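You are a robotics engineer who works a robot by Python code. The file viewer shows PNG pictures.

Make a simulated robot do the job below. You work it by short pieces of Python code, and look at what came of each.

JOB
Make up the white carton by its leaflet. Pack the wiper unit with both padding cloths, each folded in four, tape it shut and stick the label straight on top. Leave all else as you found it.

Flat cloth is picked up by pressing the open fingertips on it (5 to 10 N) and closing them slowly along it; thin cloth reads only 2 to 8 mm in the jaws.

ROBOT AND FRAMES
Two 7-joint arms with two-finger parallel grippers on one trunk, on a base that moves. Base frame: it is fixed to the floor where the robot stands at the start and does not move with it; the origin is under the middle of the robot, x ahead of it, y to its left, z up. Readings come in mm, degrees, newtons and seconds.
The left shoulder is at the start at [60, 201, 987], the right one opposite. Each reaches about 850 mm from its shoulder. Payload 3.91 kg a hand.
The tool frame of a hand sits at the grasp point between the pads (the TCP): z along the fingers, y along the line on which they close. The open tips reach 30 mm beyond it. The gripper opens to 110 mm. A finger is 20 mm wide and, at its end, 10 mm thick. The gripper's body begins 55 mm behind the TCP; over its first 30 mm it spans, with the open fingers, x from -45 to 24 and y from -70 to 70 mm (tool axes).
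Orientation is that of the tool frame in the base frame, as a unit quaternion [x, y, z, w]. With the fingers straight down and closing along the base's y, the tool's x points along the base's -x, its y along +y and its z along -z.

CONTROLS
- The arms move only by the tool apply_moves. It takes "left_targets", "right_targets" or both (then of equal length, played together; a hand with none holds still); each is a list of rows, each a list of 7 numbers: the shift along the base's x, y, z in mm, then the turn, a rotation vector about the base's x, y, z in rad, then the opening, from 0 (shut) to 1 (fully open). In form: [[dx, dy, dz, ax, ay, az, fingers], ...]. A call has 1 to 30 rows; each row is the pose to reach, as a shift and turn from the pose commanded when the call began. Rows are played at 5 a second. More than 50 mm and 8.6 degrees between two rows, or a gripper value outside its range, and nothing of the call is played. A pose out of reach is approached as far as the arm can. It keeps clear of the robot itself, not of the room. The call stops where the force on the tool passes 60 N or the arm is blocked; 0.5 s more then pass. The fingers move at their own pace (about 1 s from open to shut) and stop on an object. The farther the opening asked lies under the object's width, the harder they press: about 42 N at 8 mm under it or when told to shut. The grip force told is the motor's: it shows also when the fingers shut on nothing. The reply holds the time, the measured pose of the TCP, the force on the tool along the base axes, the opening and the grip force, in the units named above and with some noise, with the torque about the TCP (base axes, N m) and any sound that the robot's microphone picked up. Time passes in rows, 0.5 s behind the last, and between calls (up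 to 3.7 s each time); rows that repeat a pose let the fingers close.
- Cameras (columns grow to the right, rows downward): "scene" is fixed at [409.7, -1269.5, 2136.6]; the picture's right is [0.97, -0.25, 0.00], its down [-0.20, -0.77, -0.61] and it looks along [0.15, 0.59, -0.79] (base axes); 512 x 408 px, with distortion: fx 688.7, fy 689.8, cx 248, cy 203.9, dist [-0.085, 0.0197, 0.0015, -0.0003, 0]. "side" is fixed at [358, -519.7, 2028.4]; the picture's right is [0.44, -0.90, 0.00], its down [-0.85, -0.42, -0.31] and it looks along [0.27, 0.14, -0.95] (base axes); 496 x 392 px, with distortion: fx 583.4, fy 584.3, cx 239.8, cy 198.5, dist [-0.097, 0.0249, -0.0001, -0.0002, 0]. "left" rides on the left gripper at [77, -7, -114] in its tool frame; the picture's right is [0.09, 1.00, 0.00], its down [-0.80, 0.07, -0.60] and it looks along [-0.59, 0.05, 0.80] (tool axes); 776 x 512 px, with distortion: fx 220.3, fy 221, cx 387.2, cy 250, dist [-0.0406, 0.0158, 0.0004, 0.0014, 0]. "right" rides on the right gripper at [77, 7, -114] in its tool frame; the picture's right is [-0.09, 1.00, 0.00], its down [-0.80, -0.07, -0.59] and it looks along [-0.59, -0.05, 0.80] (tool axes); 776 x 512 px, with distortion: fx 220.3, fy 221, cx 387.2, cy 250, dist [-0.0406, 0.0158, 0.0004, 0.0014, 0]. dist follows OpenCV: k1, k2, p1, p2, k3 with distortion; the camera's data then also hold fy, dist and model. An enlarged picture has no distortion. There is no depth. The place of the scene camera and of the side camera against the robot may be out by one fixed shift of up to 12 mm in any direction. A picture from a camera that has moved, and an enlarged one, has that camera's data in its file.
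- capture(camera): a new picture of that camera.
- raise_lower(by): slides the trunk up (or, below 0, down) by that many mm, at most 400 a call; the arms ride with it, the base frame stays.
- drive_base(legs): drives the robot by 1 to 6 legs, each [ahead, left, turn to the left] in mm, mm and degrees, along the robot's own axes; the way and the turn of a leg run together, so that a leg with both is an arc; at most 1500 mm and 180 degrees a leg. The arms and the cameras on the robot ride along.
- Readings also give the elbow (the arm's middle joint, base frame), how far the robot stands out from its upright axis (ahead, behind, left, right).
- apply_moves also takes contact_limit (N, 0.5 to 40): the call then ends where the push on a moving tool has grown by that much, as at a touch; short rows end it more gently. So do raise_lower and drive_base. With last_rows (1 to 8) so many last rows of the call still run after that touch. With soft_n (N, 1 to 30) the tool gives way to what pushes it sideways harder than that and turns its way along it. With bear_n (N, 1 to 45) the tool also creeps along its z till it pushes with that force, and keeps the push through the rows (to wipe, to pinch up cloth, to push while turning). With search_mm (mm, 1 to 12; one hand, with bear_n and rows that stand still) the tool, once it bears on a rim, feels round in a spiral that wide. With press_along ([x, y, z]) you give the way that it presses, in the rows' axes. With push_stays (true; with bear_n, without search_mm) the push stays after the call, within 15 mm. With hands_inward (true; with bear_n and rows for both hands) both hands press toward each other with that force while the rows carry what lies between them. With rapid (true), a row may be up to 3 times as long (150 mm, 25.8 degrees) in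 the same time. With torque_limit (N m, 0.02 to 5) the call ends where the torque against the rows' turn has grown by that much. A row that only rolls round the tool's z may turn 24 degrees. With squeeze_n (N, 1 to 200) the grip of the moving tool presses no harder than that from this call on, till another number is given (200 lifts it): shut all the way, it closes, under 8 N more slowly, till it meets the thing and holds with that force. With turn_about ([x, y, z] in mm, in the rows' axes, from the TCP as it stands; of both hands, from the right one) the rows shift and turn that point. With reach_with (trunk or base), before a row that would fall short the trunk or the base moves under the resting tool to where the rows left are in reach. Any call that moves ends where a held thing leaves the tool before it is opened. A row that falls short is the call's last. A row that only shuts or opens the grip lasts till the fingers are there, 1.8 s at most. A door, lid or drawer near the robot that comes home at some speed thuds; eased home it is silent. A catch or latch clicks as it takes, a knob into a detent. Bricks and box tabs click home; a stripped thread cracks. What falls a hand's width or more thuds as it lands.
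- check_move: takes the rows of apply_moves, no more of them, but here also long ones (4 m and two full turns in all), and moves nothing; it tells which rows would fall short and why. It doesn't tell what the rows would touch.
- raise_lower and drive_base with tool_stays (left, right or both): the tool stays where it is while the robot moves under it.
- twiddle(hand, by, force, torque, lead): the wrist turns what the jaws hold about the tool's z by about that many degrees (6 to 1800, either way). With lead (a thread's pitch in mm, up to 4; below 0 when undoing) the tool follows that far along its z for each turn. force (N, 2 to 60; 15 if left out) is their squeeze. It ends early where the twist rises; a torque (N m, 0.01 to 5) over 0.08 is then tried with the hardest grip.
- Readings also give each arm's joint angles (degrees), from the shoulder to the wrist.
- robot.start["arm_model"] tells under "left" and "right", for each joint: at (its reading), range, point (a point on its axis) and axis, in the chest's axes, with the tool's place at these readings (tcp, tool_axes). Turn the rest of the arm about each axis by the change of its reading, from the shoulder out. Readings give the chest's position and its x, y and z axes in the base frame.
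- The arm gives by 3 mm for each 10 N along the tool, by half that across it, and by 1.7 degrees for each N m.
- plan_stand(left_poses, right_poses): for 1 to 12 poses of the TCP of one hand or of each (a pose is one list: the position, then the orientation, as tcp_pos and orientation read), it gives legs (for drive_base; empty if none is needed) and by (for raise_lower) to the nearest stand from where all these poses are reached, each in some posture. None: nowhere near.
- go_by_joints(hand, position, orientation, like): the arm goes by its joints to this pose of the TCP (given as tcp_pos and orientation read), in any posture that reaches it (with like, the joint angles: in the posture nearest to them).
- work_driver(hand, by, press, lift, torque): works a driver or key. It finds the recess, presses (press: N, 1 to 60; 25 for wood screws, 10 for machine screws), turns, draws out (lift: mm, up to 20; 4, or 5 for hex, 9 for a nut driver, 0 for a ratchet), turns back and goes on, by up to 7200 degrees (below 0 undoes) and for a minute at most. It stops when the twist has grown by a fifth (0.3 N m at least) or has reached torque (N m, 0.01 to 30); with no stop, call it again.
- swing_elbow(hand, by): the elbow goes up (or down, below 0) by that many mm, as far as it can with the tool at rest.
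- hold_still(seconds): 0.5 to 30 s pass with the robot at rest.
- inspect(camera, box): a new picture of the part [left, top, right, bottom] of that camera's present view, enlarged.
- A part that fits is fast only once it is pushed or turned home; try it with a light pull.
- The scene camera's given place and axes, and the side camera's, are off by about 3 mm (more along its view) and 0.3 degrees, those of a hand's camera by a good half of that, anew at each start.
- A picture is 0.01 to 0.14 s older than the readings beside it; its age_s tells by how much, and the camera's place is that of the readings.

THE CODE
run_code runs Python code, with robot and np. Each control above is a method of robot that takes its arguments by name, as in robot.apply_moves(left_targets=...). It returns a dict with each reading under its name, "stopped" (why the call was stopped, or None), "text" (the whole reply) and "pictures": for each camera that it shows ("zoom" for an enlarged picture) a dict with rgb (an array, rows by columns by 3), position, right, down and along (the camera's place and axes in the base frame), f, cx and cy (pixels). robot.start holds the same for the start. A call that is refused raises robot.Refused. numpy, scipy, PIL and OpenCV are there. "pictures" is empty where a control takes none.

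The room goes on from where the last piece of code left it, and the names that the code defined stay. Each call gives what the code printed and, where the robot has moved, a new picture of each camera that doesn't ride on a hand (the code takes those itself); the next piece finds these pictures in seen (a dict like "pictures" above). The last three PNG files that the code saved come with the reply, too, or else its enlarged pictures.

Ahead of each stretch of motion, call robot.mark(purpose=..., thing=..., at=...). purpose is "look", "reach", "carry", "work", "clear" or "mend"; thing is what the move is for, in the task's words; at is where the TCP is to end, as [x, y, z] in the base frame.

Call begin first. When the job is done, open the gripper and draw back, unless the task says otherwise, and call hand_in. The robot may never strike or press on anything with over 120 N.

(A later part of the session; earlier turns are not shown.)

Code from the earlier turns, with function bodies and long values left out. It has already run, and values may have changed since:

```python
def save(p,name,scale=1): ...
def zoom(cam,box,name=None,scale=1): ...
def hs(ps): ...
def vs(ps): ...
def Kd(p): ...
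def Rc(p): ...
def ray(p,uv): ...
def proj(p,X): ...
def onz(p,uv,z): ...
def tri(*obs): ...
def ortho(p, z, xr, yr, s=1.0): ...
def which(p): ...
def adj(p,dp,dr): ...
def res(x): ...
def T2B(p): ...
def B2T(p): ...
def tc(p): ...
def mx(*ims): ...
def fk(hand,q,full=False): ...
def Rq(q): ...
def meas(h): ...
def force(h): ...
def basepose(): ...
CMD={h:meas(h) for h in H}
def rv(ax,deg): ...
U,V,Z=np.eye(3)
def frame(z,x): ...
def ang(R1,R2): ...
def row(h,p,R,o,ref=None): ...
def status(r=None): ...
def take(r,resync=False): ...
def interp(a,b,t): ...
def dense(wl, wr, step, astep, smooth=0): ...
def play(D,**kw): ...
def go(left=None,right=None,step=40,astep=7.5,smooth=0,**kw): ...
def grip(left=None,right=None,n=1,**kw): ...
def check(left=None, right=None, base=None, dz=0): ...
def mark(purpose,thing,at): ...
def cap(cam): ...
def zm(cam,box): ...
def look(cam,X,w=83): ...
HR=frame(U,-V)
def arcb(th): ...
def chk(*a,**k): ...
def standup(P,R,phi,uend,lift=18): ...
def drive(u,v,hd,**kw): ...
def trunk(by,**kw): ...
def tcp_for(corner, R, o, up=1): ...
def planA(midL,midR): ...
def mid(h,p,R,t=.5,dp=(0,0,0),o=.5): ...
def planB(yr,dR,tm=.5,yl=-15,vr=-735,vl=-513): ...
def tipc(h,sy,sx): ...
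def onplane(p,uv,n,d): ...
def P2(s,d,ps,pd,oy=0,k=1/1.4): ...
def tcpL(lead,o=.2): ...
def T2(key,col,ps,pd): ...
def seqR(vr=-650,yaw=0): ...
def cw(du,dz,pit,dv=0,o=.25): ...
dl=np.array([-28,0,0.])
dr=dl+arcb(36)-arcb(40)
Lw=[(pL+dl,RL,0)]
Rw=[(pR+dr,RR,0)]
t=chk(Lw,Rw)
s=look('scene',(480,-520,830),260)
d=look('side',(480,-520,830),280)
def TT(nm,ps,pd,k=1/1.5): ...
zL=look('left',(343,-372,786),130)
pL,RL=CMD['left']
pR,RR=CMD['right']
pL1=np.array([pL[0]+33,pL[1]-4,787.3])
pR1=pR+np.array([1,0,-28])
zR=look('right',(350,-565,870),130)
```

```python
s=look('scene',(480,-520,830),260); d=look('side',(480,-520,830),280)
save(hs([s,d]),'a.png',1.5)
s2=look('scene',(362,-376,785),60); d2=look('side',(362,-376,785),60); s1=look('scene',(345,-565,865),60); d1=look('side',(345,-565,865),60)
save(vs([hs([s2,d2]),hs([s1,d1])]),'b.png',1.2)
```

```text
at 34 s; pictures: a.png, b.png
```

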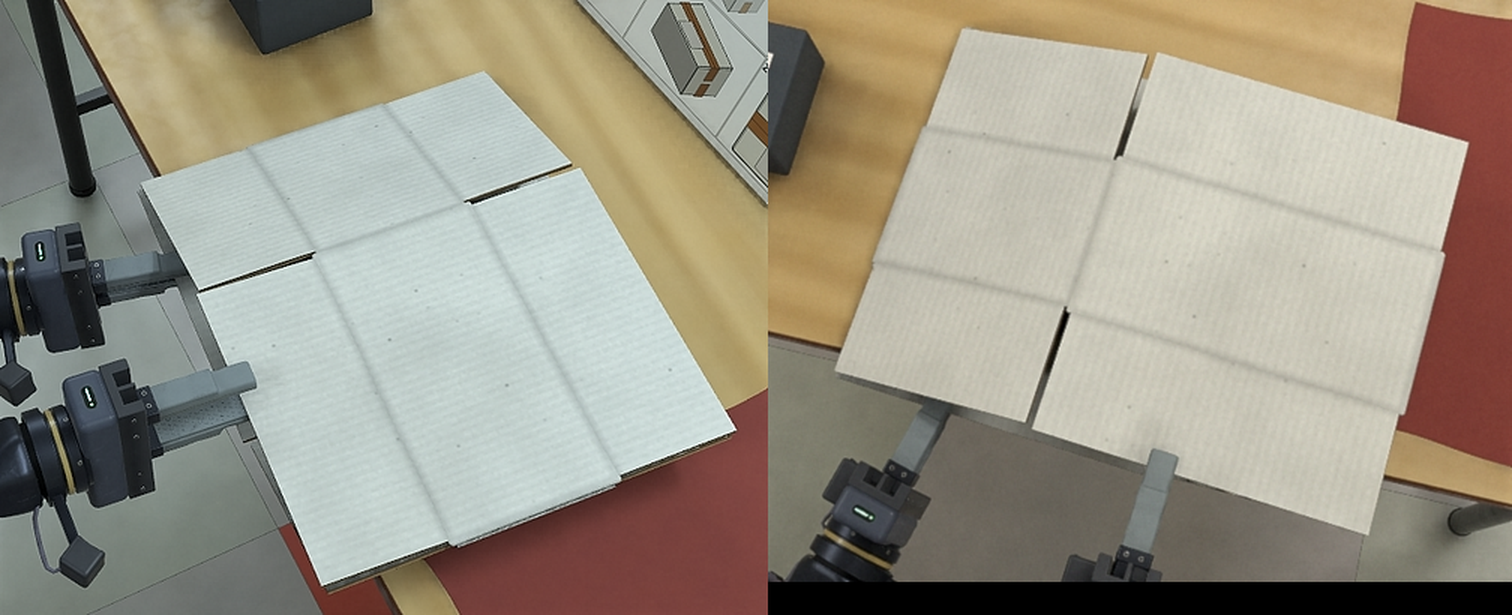

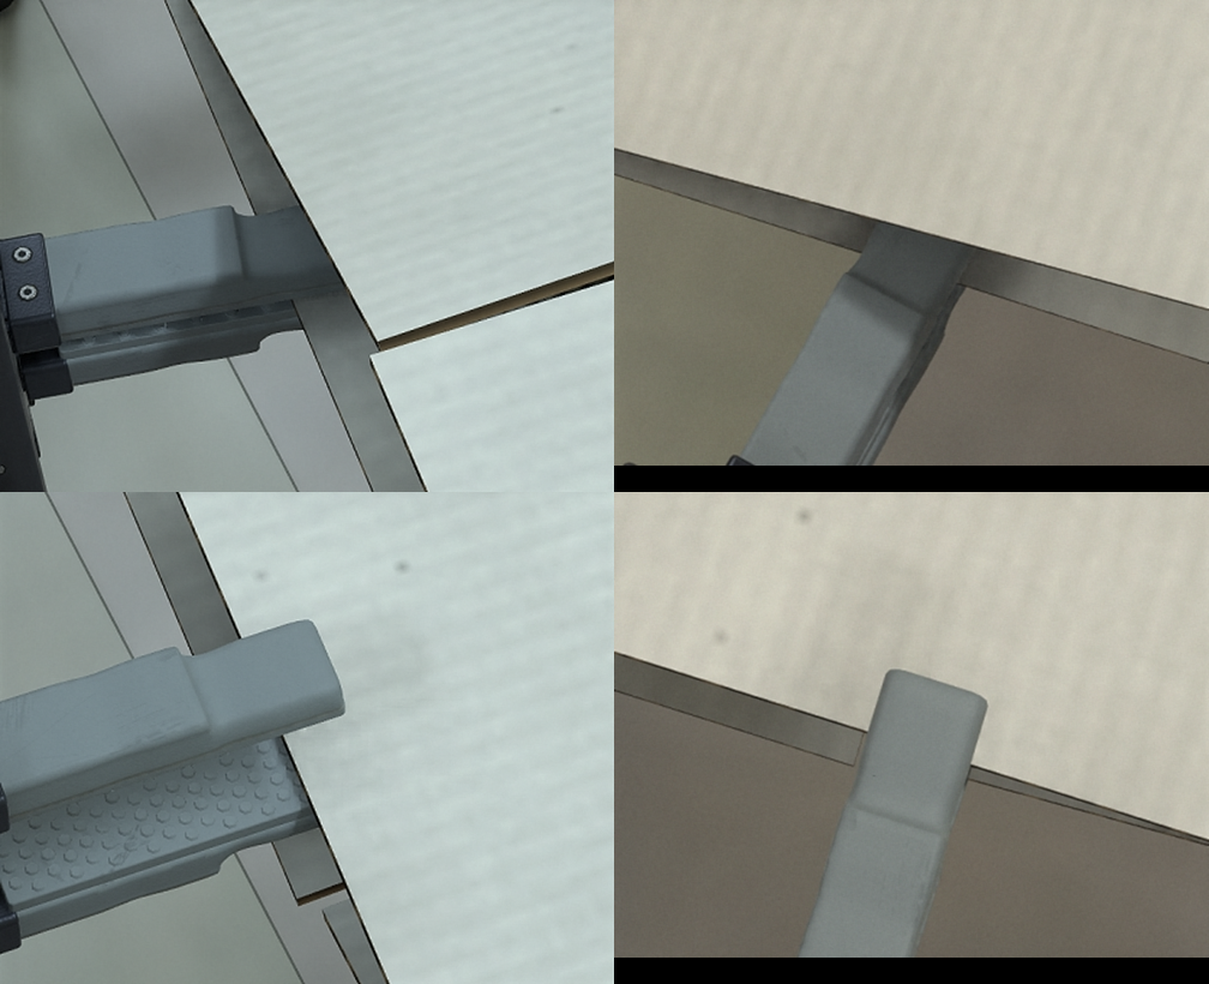

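```python
aNL=TT('a NL',(141,182),(836,370));bNL=TT('b NL',(198,293),(1033,429));bNR=TT('b NR',(323,586),(1368,534));bFR=TT('b FR',(736,430),(1468,142));bFL=TT('b FL',(580,168),(1156,53));aFL=TT('a FL',(485,71),(963,28));aNR=TT('a NR',(199,290),(1026,422))
e=(bNR-bNL)/np.linalg.norm(bNR-bNL); yaw=np.degrees(np.arctan2(e[0],-e[1])); print('yaw',yaw,'theta',np.degrees(np.arcsin((aNR[2]-aNL[2])/183)))
fw=rv(Z,yaw)@U
pR,RR=CMD['right']
g=bNR-e*55+fw*(32-30); g[2]=pR[2]; print(pR,g)
RRn=rv(Z,yaw)@rv(V,1)@HR
zb=pR[2]-14.4-1.5+1.6     # mid-plane of the flap
w=[(pR+(g-pR)*.35+fw*8,RR,.26),(g+np.array([0,0,-1.]),RRn,.26),(np.array([g[0],g[1],zb+9]),RRn,.2),(np.array([g[0],g[1],zb+4]),RRn,.1),(np.array([g[0],g[1],zb]),RRn,0),(np.array([g[0],g[1],zb]),RRn,0)]
t=chk(None,w); print(t)
if t.startswith('every'):
    mark('reach','carton: top long flap',w[-1][0])
    go(right=w,step=18,squeeze_n=40); status()
    s=look('scene',(480,-520,830),260); d=look('side',(480,-520,830),280); save(hs([s,d]),'a.png',1.5)
```

```text
a NL [ 365.6 -290.7  792.4] [0.1, 0.1]
b NL [ 348.8 -466.7  866.3] [0.6, 0.6]
b NR [ 329.6 -728.4  861.4] [0.0, 0.0]
b FR [ 651.3 -752.6  855.1] [0.2, 0.2]
b FL [ 671.1 -488.7  854.1] [0.6, 0.6]
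a FL [ 680.6 -312.4  787.3] [0.2, 0.2]
a NR [ 352.8 -459.3  858.6] [0.2, 0.2]
yaw -4.204674841583066 theta 21.177484968304796
[ 322.2 -566.1  874.7] [ 335.6 -673.7  874.7]
every row is in reach
>> None | right joints allow a turn about the tool's z of: [80.0, -310.0]
left: p[ 346.8 -374.   781.5] z[0.97, -0.26, 0.01] x[-0.26, -0.97, -0.0] w 2.3 g 41.9 F[ 1.6 -1.4  2.4] M[-0.02, -0.01, -0.01] q[20, 89, -6, 99, -35, -95, 71] err [-1.1 -0.1  1.2] 0.5
right: p[ 334.2 -672.6  861.6] z[1.0, -0.07, -0.02] x[-0.07, -1.0, 0.0] w 2.8 g 41.8 F[1.2 0.4 0.1] M[0.02, 0.14, 0.04] q[-53, 106, -44, 114, -133, 77, 128] err [-1.4  1.2  1.2] 0.3
base [-179.8 -546.4    0. ] chest z 1107.2 t 36.4
at 36 s; pictures: scene, side, a.png
```

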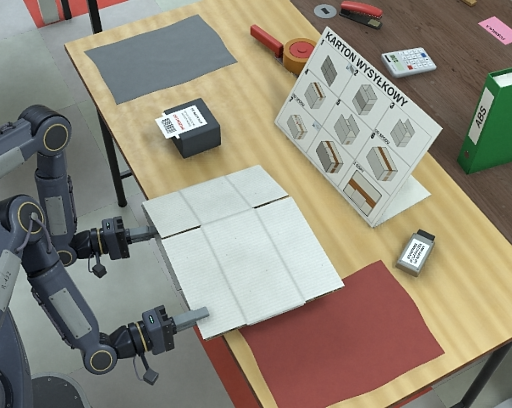

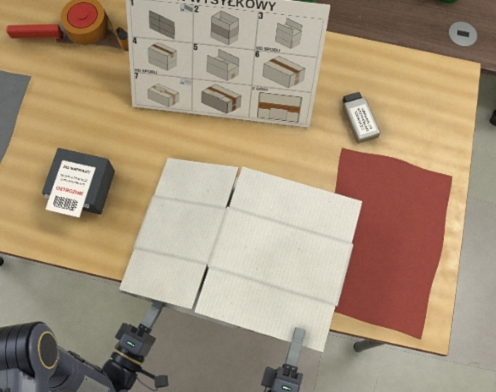

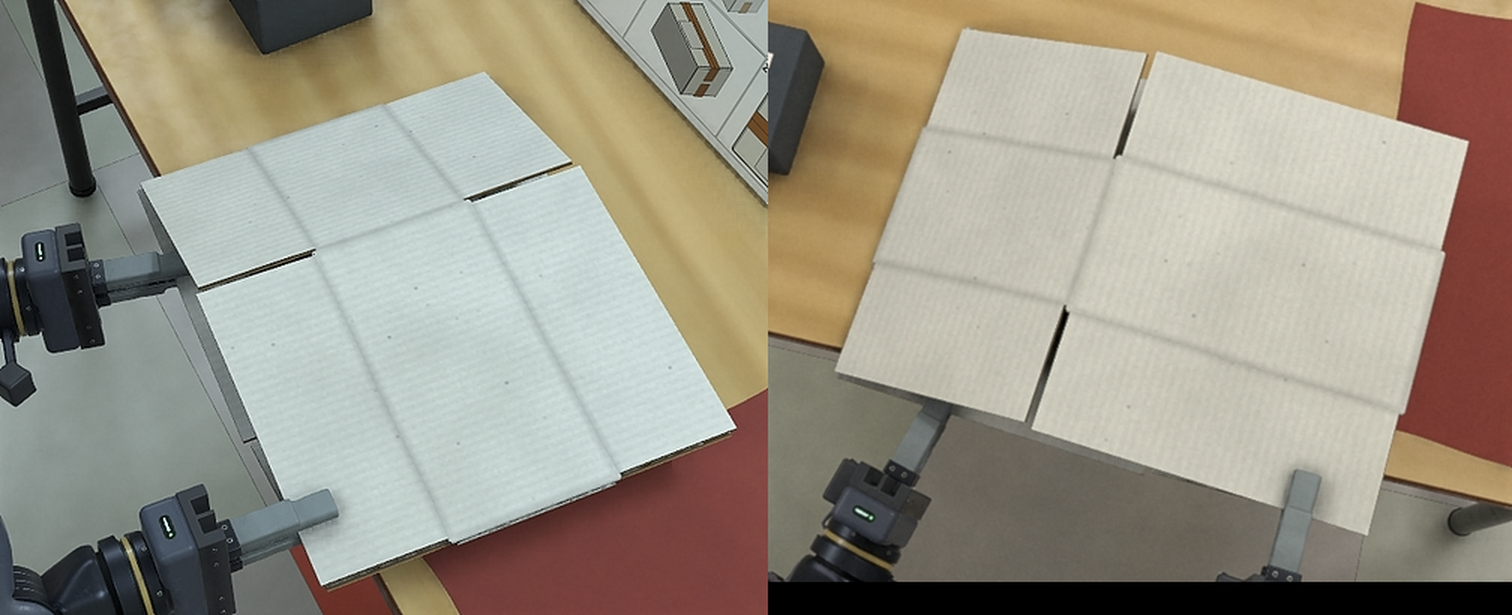

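```python
pL,RL=CMD['left']; pR,RR=CMD['right']; QY=rv(Z,-4.2); TH0=22.6
def rarc(th): return pR+QY@(arcb(th)-arcb(TH0))
for top in(105,110,115):
    print(top,chk(None,[(rarc(t),RR,0) for t in(40,60,80,90,100,top,90)])[:260])
def stand(P,R,phi,uend,vsh=0,lift=18):
    t=phi/90; Qy=rv(Z,4.2*t)
    piv=np.array([672,-445,779.]); Q=Qy@rv(QY@V,phi)
    return Q@(P-piv)+piv+np.array([(uend-672)*t,vsh*t,lift*min(1,t*4)]),Q@R
for uend,vsh in((260,0),(260,-40),(230,-40)):
    Lw=[(pL,RL,0)]*3; Rw=[(rarc(t),RR,0) for t in(45,70,90)]
    for phi in(15,30,45,60,75,90):
        Lw.append((*stand(pL,RL,phi,uend,vsh),0)); Rw.append((*stand(rarc(90),RR,phi,uend,vsh),0))
    print(uend,vsh,chk(Lw,Rw)[:400], Lw[-1][0],Rw[-1][0])
```

```text
105 every row is in reach
110 every row is in reach
115 every row is in reach
260 0 right hand would fall short: row 9 (row 9: joint 4 at its end (1 is at the shoulder); short by 6.0 mm and 2.0 degrees; no clear posture reaches the last pose from here; it does with the base 100.0 mm ahead and 0.0 to the left; it does with the tool turned by [7.0, -29.0, 0.0] degrees about the base axes; with reach_with the robot looks for a place from which the rows are in reach) [ 261.3 -397.8 1125.4] [ 458.4 -522.3 1115.8]
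260 -40 every row is in reach [ 261.3 -437.8 1125.4] [ 458.4 -562.3 1115.8]
230 -40 every row is in reach [ 231.3 -437.8 1125.4] [ 428.4 -562.3 1115.8]
at 36 s; pictures: scene, side
```

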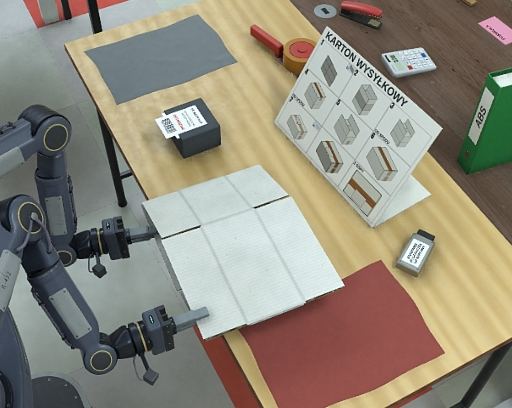

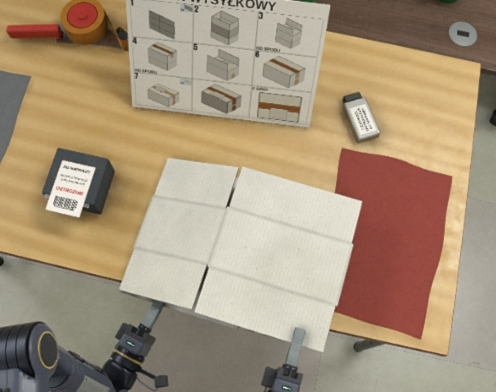

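```python
mark('work','carton: open it to a tube',rarc(90))
play({'right':[(rarc(t),RR,0) for t in np.linspace(TH0,88,13)[1:]]}); status()
s=look('scene',(480,-450,880),260); d=look('side',(480,-450,880),280); save(hs([s,d]),'a.png',1.5)
save(hs([cap('left'),cap('right')]),'b.png')
```

```text
>> None | right joints allow a turn about the tool's z of: [130.0, -40.0]
left: p[ 347.3 -373.   781.7] z[0.97, -0.26, 0.01] x[-0.26, -0.97, -0.0] w 2.3 g 42.0 F[0.6 1.4 3.9] M[-0.09, 0.02, -0.04] q[20, 88, -6, 99, -35, -95, 72] err [-0.7  0.9  1.4] 0.5
right: p[ 346.8 -504.   978.1] z[1.0, -0.08, -0.02] x[-0.08, -1.0, 0.0] w 2.8 g 42.4 F[ 2.6 -2.5 -2.2] M[-0.17, 0.17, -0.14] q[-75, 86, -42, 107, -117, 55, 96] err [-1.1  1.4  0.8] 0.3
base [-179.8 -546.4   -0.1] chest z 1106.7 t 39.3
at 39 s; pictures: scene, side, a.png, b.png
```

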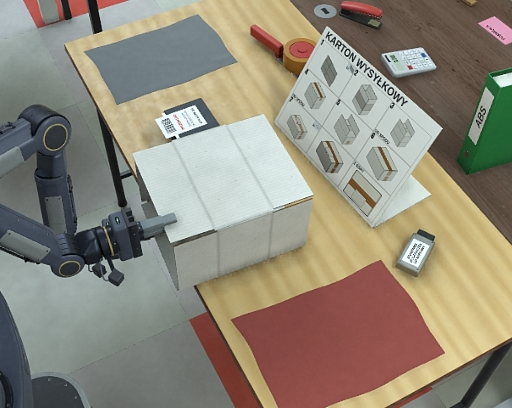

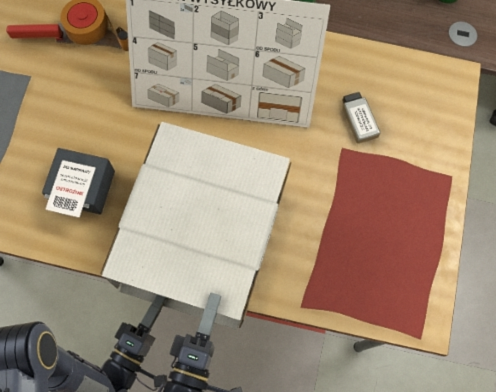

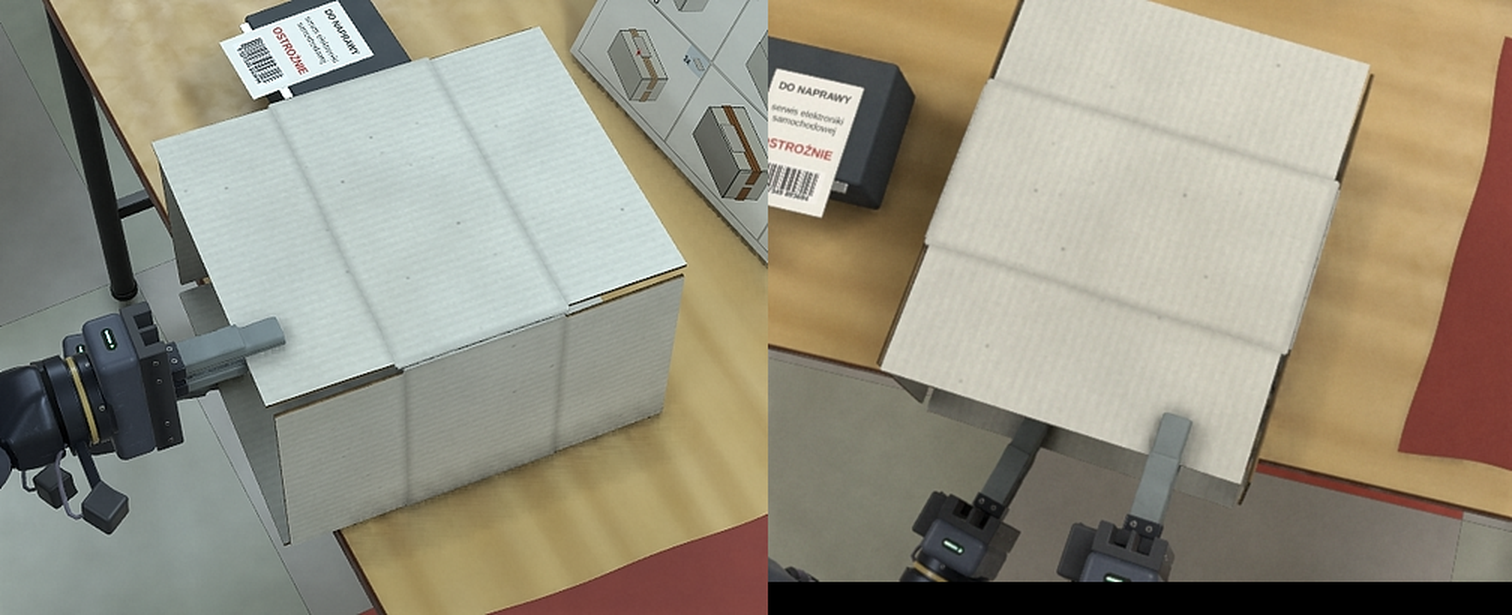

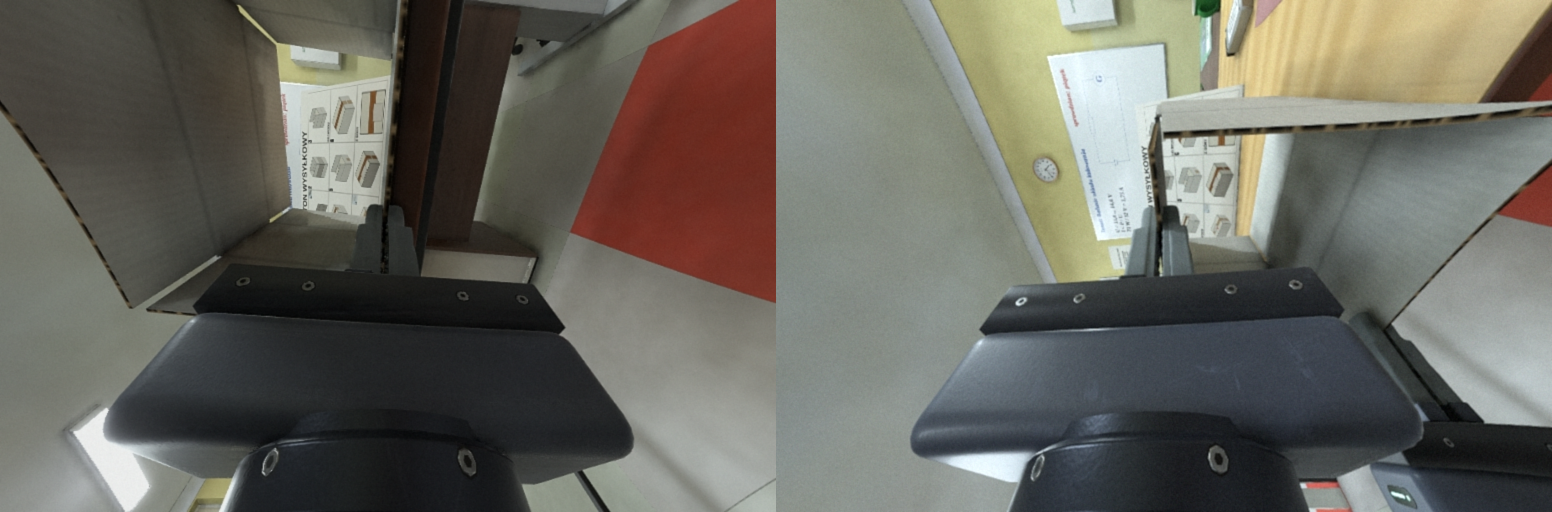

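```python
mark('work','carton: bend the creases past square',rarc(90))
def rarc2(th): return rarc(th)-1.5*(QY@np.array([0,-np.cos(np.radians(th)),np.sin(np.radians(th))]))
play({'right':[(rarc2(t),RR,0) for t in (93,99,105,110,112,112,112,108,102,96,91,90,90,90,90)]}); status()
s=look('scene',(480,-450,880),260); d=look('side',(520,-450,900),300); save(hs([s,d]),'a.png',1.5)
```

```text
>> None | right joints allow a turn about the tool's z of: [130.0, -40.0]
left: p[ 347.2 -373.   781.6] z[0.97, -0.25, 0.0] x[-0.25, -0.97, -0.0] w 2.3 g 42.0 F[0.8 1.1 3.5] M[-0.03, 0.1, -0.02] q[20, 88, -6, 99, -35, -95, 71] err [-0.8  0.9  1.3] 0.3
right: p[ 347.4 -497.   977. ] z[1.0, -0.07, -0.02] x[-0.07, -1.0, 0.0] w 2.8 g 42.0 F[ 2.1 -1.  -0.7] M[-0.08, 0.11, 0.03] q[-75, 86, -41, 106, -116, 55, 95] err [-1.1  1.8  1.1] 0.2
base [-179.8 -546.4    0. ] chest z 1106.0 t 42.4
at 42 s; pictures: scene, side, a.png
```

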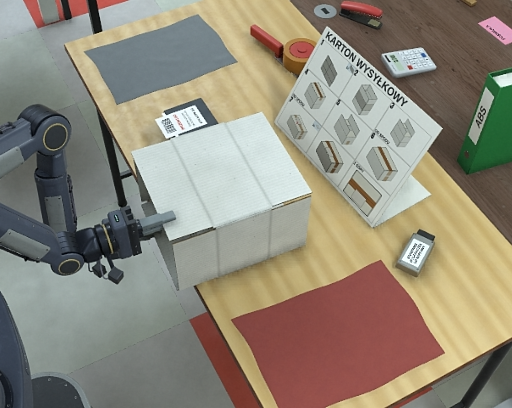

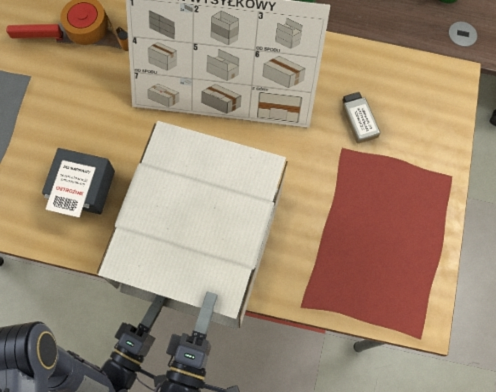

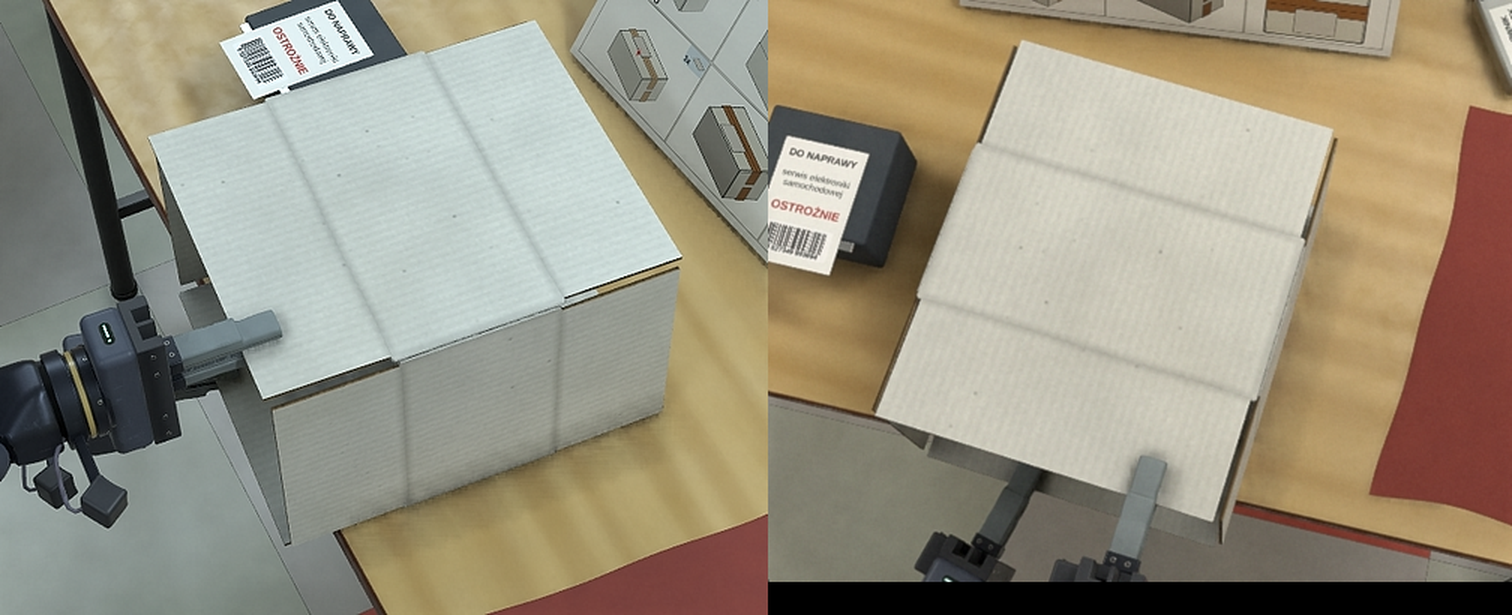

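```python
bNL=TT('b NL',(149,136),(875,410));bNR=TT('b NR',(262,398),(1217,521));bFR=TT('b FR',(680,259),(1333,129));bFL=TT('b FL',(531,21),(1021,41)); cb=TT('c low N',(290,544),(1222,544)); 
print(QY.T@(bNR-cb))
for top in(122,128,134):
    print(top,chk(None,[(rarc2(t),RR,0) for t in(100,112,top,90)])[:260])
```

```text
b NL [ 364.4 -287.7  977.4] [1.2, 1.2]
b NR [ 341.4 -555.5  984.8] [0.9, 0.9]
b FR [ 664.3 -576.3  973.3] [0.9, 0.9]
b FL [ 681.8 -313.5  976.7] [0.7, 0.7]
c low N [ 344.2 -558.7  790.4] [0.7, 0.7]
[ -2.9   3.  194.4]
122 every row is in reach
128 every row is in reach
134 right hand would fall short: row 3 (row 3: the arm would meet the other arm; short by 8.0 mm and 0.0 degrees; another posture of the arm reaches the last pose; with reach_with the robot looks for a place from which the rows are in reach)
at 42 s; pictures: scene, side
```

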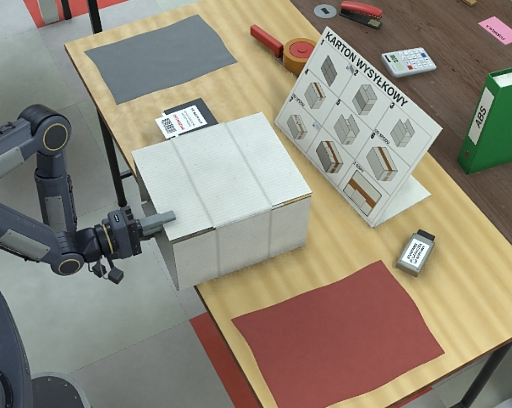

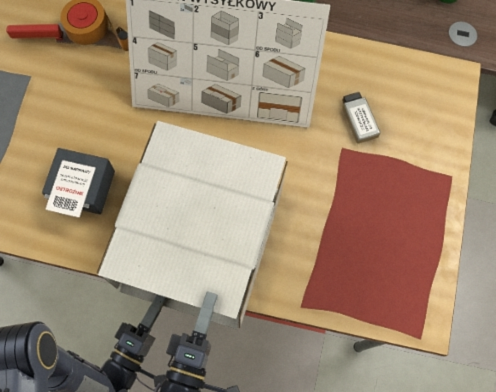

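```python
play({'right':[(rarc2(t),RR,0) for t in (97,105,113,120,125,125,125,125)]}); status()
play({'right':[(rarc2(t),RR,0) for t in (120,112,104,96,91,90,90,90,90,90)]}); status()
```

```text
>> None | right joints allow a turn about the tool's z of: [100.0, -70.0]
left: p[ 347.2 -373.1  781.6] z[0.97, -0.25, 0.0] x[-0.25, -0.97, 0.0] w 2.3 g 41.2 F[1.  1.  3.9] M[-0.02, 0.15, 0.01] q[20, 88, -6, 99, -35, -95, 71] err [-0.7  0.8  1.3] 0.3
right: p[ 355.5 -389.7  943.3] z[1.0, -0.08, -0.01] x[-0.08, -1.0, 0.0] w 2.8 g 41.8 F[ 2.3 -0.7  1.4] M[-0.14, -0.06, -0.27] q[-74, 94, -36, 83, -98, 56, 74] err [-0.9  1.3  1.5] 0.5
base [-179.8 -546.4    0. ] chest z 1106.1 t 44.1
>> None | right joints allow a turn about the tool's z of: [130.0, -40.0]
left: p[ 347.  -373.1  781.6] z[0.97, -0.26, 0.0] x[-0.26, -0.97, 0.0] w 2.3 g 42.6 F[0.7 1.  3.5] M[-0.03, 0.11, -0.03] q[20, 88, -6, 99, -35, -95, 71] err [-0.9  0.8  1.3] 0.3
right: p[ 347.1 -496.7  977.1] z[1.0, -0.06, -0.02] x[-0.06, -1.0, 0.0] w 2.8 g 42.2 F[ 1.7 -0.7 -0.6] M[-0.09, 0.1, 0.21] q[-75, 87, -42, 106, -117, 55, 96] err [-1.3  2.1  1.2] 0.6
base [-179.8 -546.4    0. ] chest z 1106.7 t 46.2
at 46 s; pictures: scene, side
```

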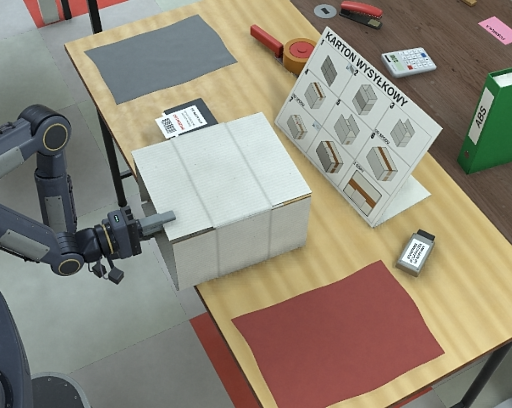

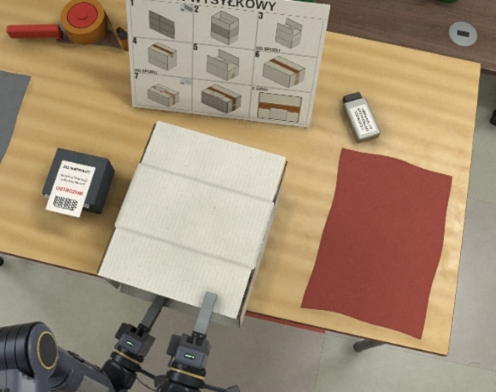

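```python
pL,RL=CMD['left']; pR,RR=CMD['right']
phis=np.linspace(0,90,17)[1:]
Lw=[(*stand(pL,RL,p,245,-35),0) for p in phis]; Rw=[(*stand(pR,RR,p,245,-35),0) for p in phis]
D=dense(Lw,Rw,48,8); t=chk(D['left'],D['right']); print(len(D['left']),t)
if t.startswith('every'):
    mark('carry','white carton: stand it up',Rw[-1][0]+np.array([210,0,-18]))
    play(D); status()
    save(hs([cap('left'),cap('right')]),'b.png')
```

```text
16 every row is in reach
>> None | left joints allow a turn about the tool's z of: [280.0, -120.0] / right joints allow a turn about the tool's z of: [250.0, -110.0]
left: p[ 244.8 -433.1 1126. ] z[0.0, -0.18, -0.98] x[-0.0, -0.98, 0.18] w 2.3 g 41.6 F[-0.1  1.  -1. ] M[0.37, -0.0, 0.02] q[-63, 27, -59, 98, 14, 69, 91] err [-1.5 -0.3  0.6] 0.6
right: p[ 439.9 -556.1 1117.9] z[-0.01, -0.01, -1.0] x[-0.0, -1.0, 0.01] w 2.8 g 41.8 F[-0.4 -0.6 -0.4] M[-0.37, 0.04, 0.1] q[-26, 63, -7, 29, -12, 96, -68] err [-1.9  1.3  2.1] 0.6
base [-179.8 -546.4    0. ] chest z 1106.4 t 50.9
at 51 s; pictures: scene, side, b.png
```

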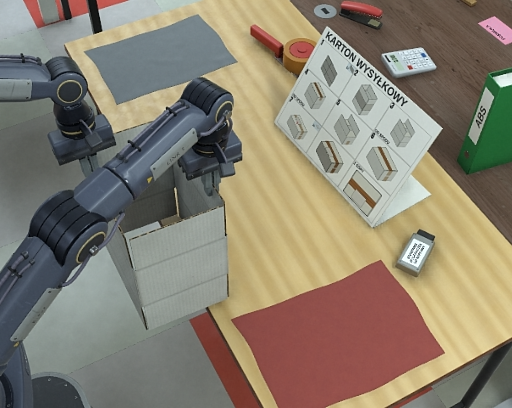

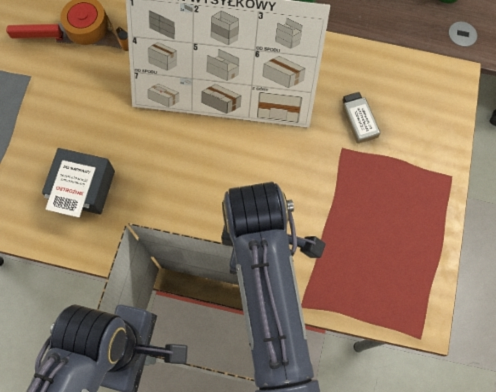

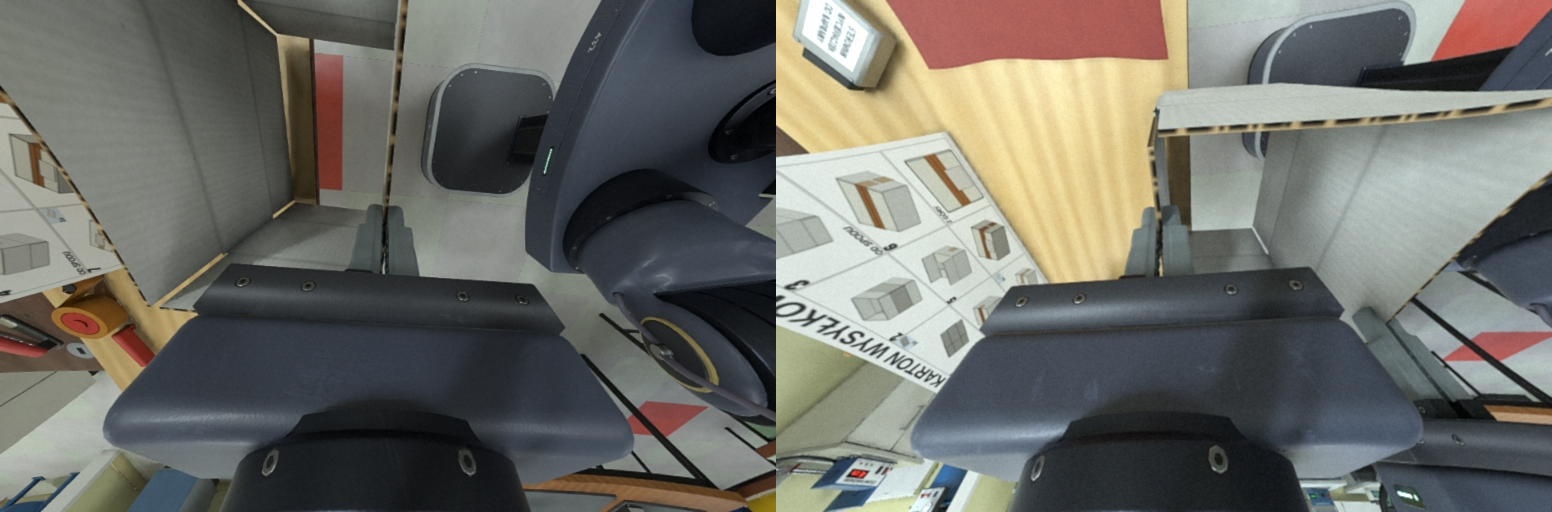

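```python
mark('carry','white carton: stand it up',(645,-556,1098))
drive(70,-520,0); status()
pL,RL=CMD['left']; pR,RR=CMD['right']
dd=np.array([450-pL[0],-433-pL[1],-10]); print(dd)
go([(pL+dd,RL,0)],[(pR+dd,RR,0)],step=25)
dd[2]=-26
go([(pL+dd,RL,0)],[(pR+dd,RR,0)],step=3,contact_limit=2.5); status()
s=look('scene',(545,-485,930),280); d=look('side',(545,-485,930),320); save(hs([s,d]),'a.png',1.5)
```

```text
left: p[ 500.2 -402.7 1125.7] z[0.0, -0.18, -0.98] x[0.0, -0.98, 0.18] w 2.3 g 42.1 F[-0.3  0.6 -1.3] M[0.56, 0.03, -0.03] q[-63, 27, -59, 98, 15, 69, 91] err [0. 0. 0.] 0.0
right: p[ 695.5 -525.5 1117.1] z[-0.01, -0.01, -1.0] x[0.0, -1.0, 0.01] w 2.8 g 42.5 F[ 0.4 -0.2 -0.5] M[-0.58, 0.03, 0.07] q[-26, 64, -7, 29, -12, 96, -68] err [0. 0. 0.] 0.0
base [  75.4 -520.3    0.5] chest z 1106.4 t 53.1
[-50.2 -30.3 -10. ]
>> None | left joints allow a turn about the tool's z of: [290.0, -120.0] / right joints allow a turn about the tool's z of: [260.0, -120.0]
>> stopped in row 2 (right hand): the force on the tool changed by as much as was asked; the commanded pose now lies on the row's line, as far along as the tool got | left joints allow a turn about the tool's z of: [290.0, -120.0] / right joints allow a turn about the tool's z of: [260.0, -120.0] / stopped in row 2 (right hand): the force on the tool changed by as much as was asked; the commanded pose now lies on the row's line, as far along as the tool got
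left: p[ 450.3 -432.  1116.7] z[0.0, -0.19, -0.98] x[0.0, -0.98, 0.19] w 2.3 g 41.7 F[0.9 1.3 0.8] M[0.46, -0.02, -0.02] q[-74, 22, -61, 107, 12, 64, 99] err [0. 0. 0.] 0.0
right: p[ 644.3 -556.2 1110.3] z[0.0, 0.01, -1.0] x[0.0, -1.0, -0.01] w 2.8 g 42.1 F[ 0.2 -0.1  0.9] M[0.25, 0.01, 0.03] q[-27, 48, -7, 58, -13, 82, -65] err [0. 0. 0.] 0.0
base [  75.3 -520.3    0.5] chest z 1106.3 t 55.1
at 55 s; pictures: scene, side, a.png
```

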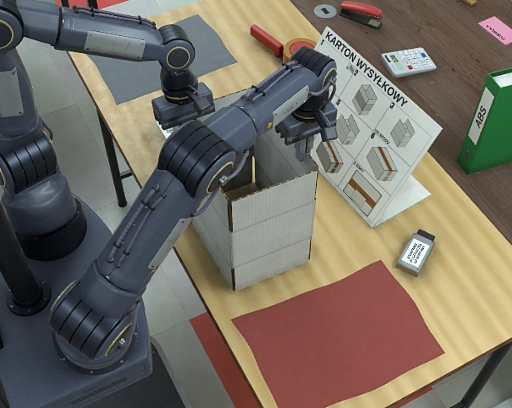

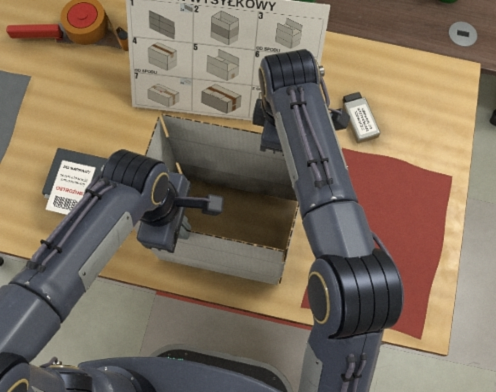

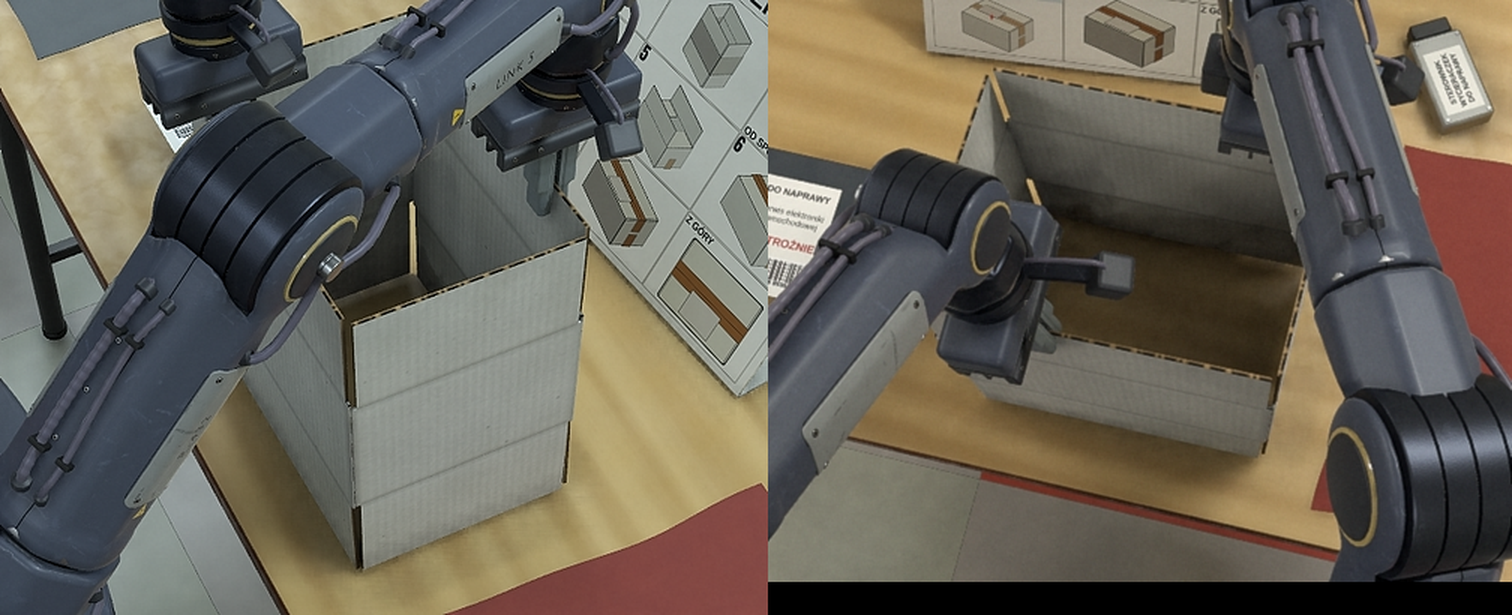

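```python
TT('d top R',(344,320),(1271,378)); TT('d bot R',(358,571),(1260,456)); TT('c top near',(354,323),(1281,372))
print(onplane(s,np.array((590,238))/1.5,U,645),onplane(s,np.array((566,482))/1.5,U,645))
print('far-left top',onplane(d,(993/1.5-512,69/1.5),U,645), 'far top mid',onplane(d,(1215/1.5-512,122/1.5),U,645))
print('near bottom',onplane(d,(985/1.5-512,397/1.5),U,450),onplane(d,(1260/1.5-512,456/1.5),U,450))
zs_=look('scene',(545,-620,785),130); save(zs_,'a.png',1.5)
save(hs([cap('left'),cap('right')]),'b.png')
```

```text
d top R [ 451.9 -605.6 1108.1] [0.2, 0.2]
d bot R [ 452.1 -617.8  785.4] [0.9, 0.9]
c top near [ 457.1 -611.5 1108.7] [0.2, 0.2]
[ 645.  -615.9 1101. ] [ 645.  -625.9  792.1]
far-left top [ 645.  -347.6 1096.8] far top mid [ 645.  -523.4 1085.1]
near bottom [ 450.  -351.1  783.3] [ 450.  -617.5  802.5]
at 55 s; pictures: a.png, b.png
```

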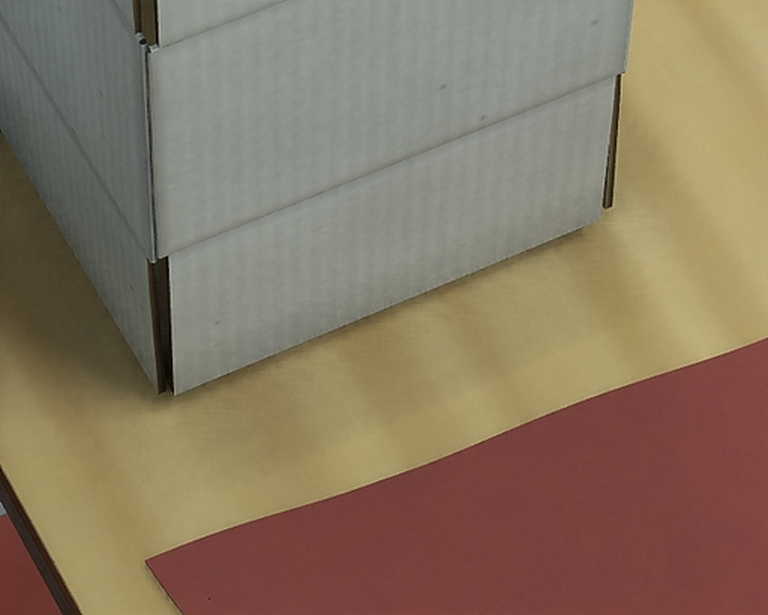

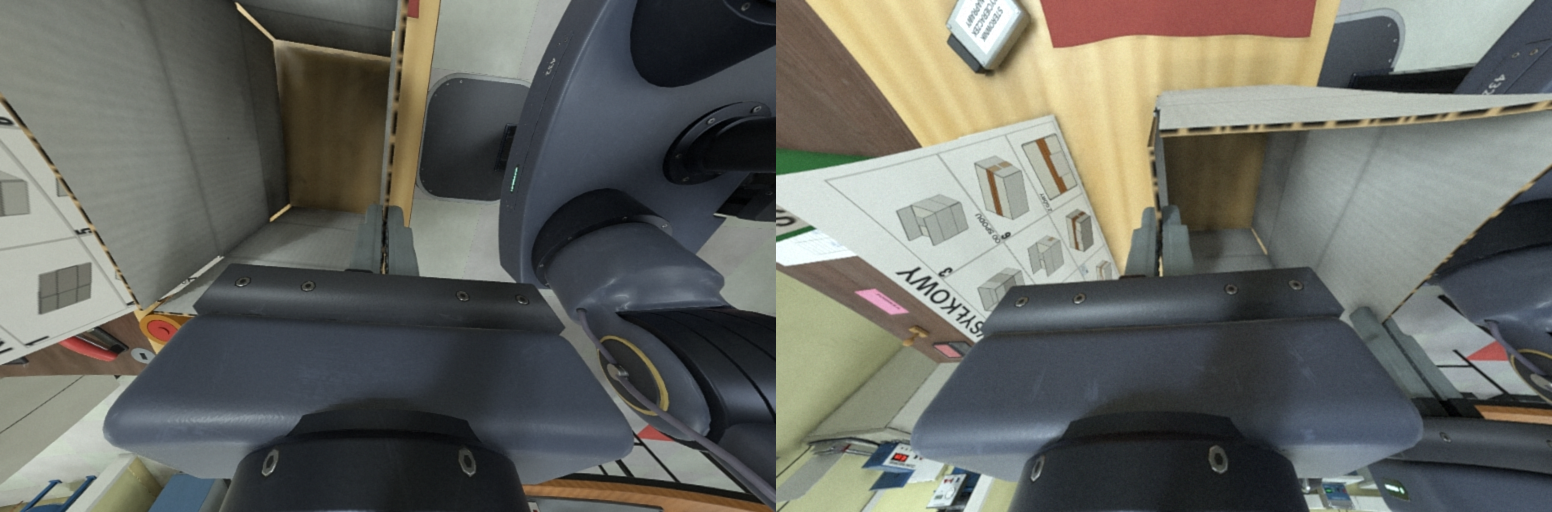

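```python
pv=np.array([547,-350,778.5]); Q=rv(U,1.5)
pL,RL=CMD['left']; pR,RR=CMD['right']
mark('carry','white carton: stand it up',Q@(pR-pv)+pv)
Lp=(Q@(pL-pv)+pv,Q@RL); Rp=(Q@(pR-pv)+pv,Q@RR); print(Lp[0],Rp[0])
play({'left':[(*interp((pL,RL,0),(*Lp,0),.5)[:2],0),(*Lp,0),(*Lp,.3)],'right':[(*interp((pR,RR,0),(*Rp,0),.5)[:2],0),(*Rp,0),(*Rp,.3)]}); status()
s=look('scene',(545,-485,930),280); d=look('side',(545,-485,930),320); save(hs([s,d]),'a.png',1.5)
pl_,pr_=cap('left'),cap('right'); save(hs([pl_,pr_]),'b.png')
```

```text
[ 450.3 -440.8 1114.4] [ 644.3 -564.8 1104.8]
>> None | left joints allow a turn about the tool's z of: [290.0, -120.0] / right joints allow a turn about the tool's z of: [270.0, -120.0]
left: p[ 449.3 -441.  1114.2] z[0.0, -0.16, -0.99] x[0.0, -0.99, 0.16] w 33.4 g 0.0 F[0.3 0.2 0.1] M[-0.01, 0.04, -0.02] q[-75, 24, -60, 107, 12, 64, 101] err [-1.1 -0.2 -0.2] 0.2
right: p[ 644.7 -564.2 1104.3] z[-0.01, 0.02, -1.0] x[0.0, -1.0, -0.02] w 32.7 g 0.1 F[-0.2  0.3  0.2] M[-0.03, -0.04, 0.0] q[-26, 48, -7, 58, -13, 82, -66] err [ 0.4  0.6 -0.5] 1.6
base [  75.3 -520.4    0.5] chest z 1106.4 t 56.7
at 57 s; pictures: scene, side, a.png, b.png
```

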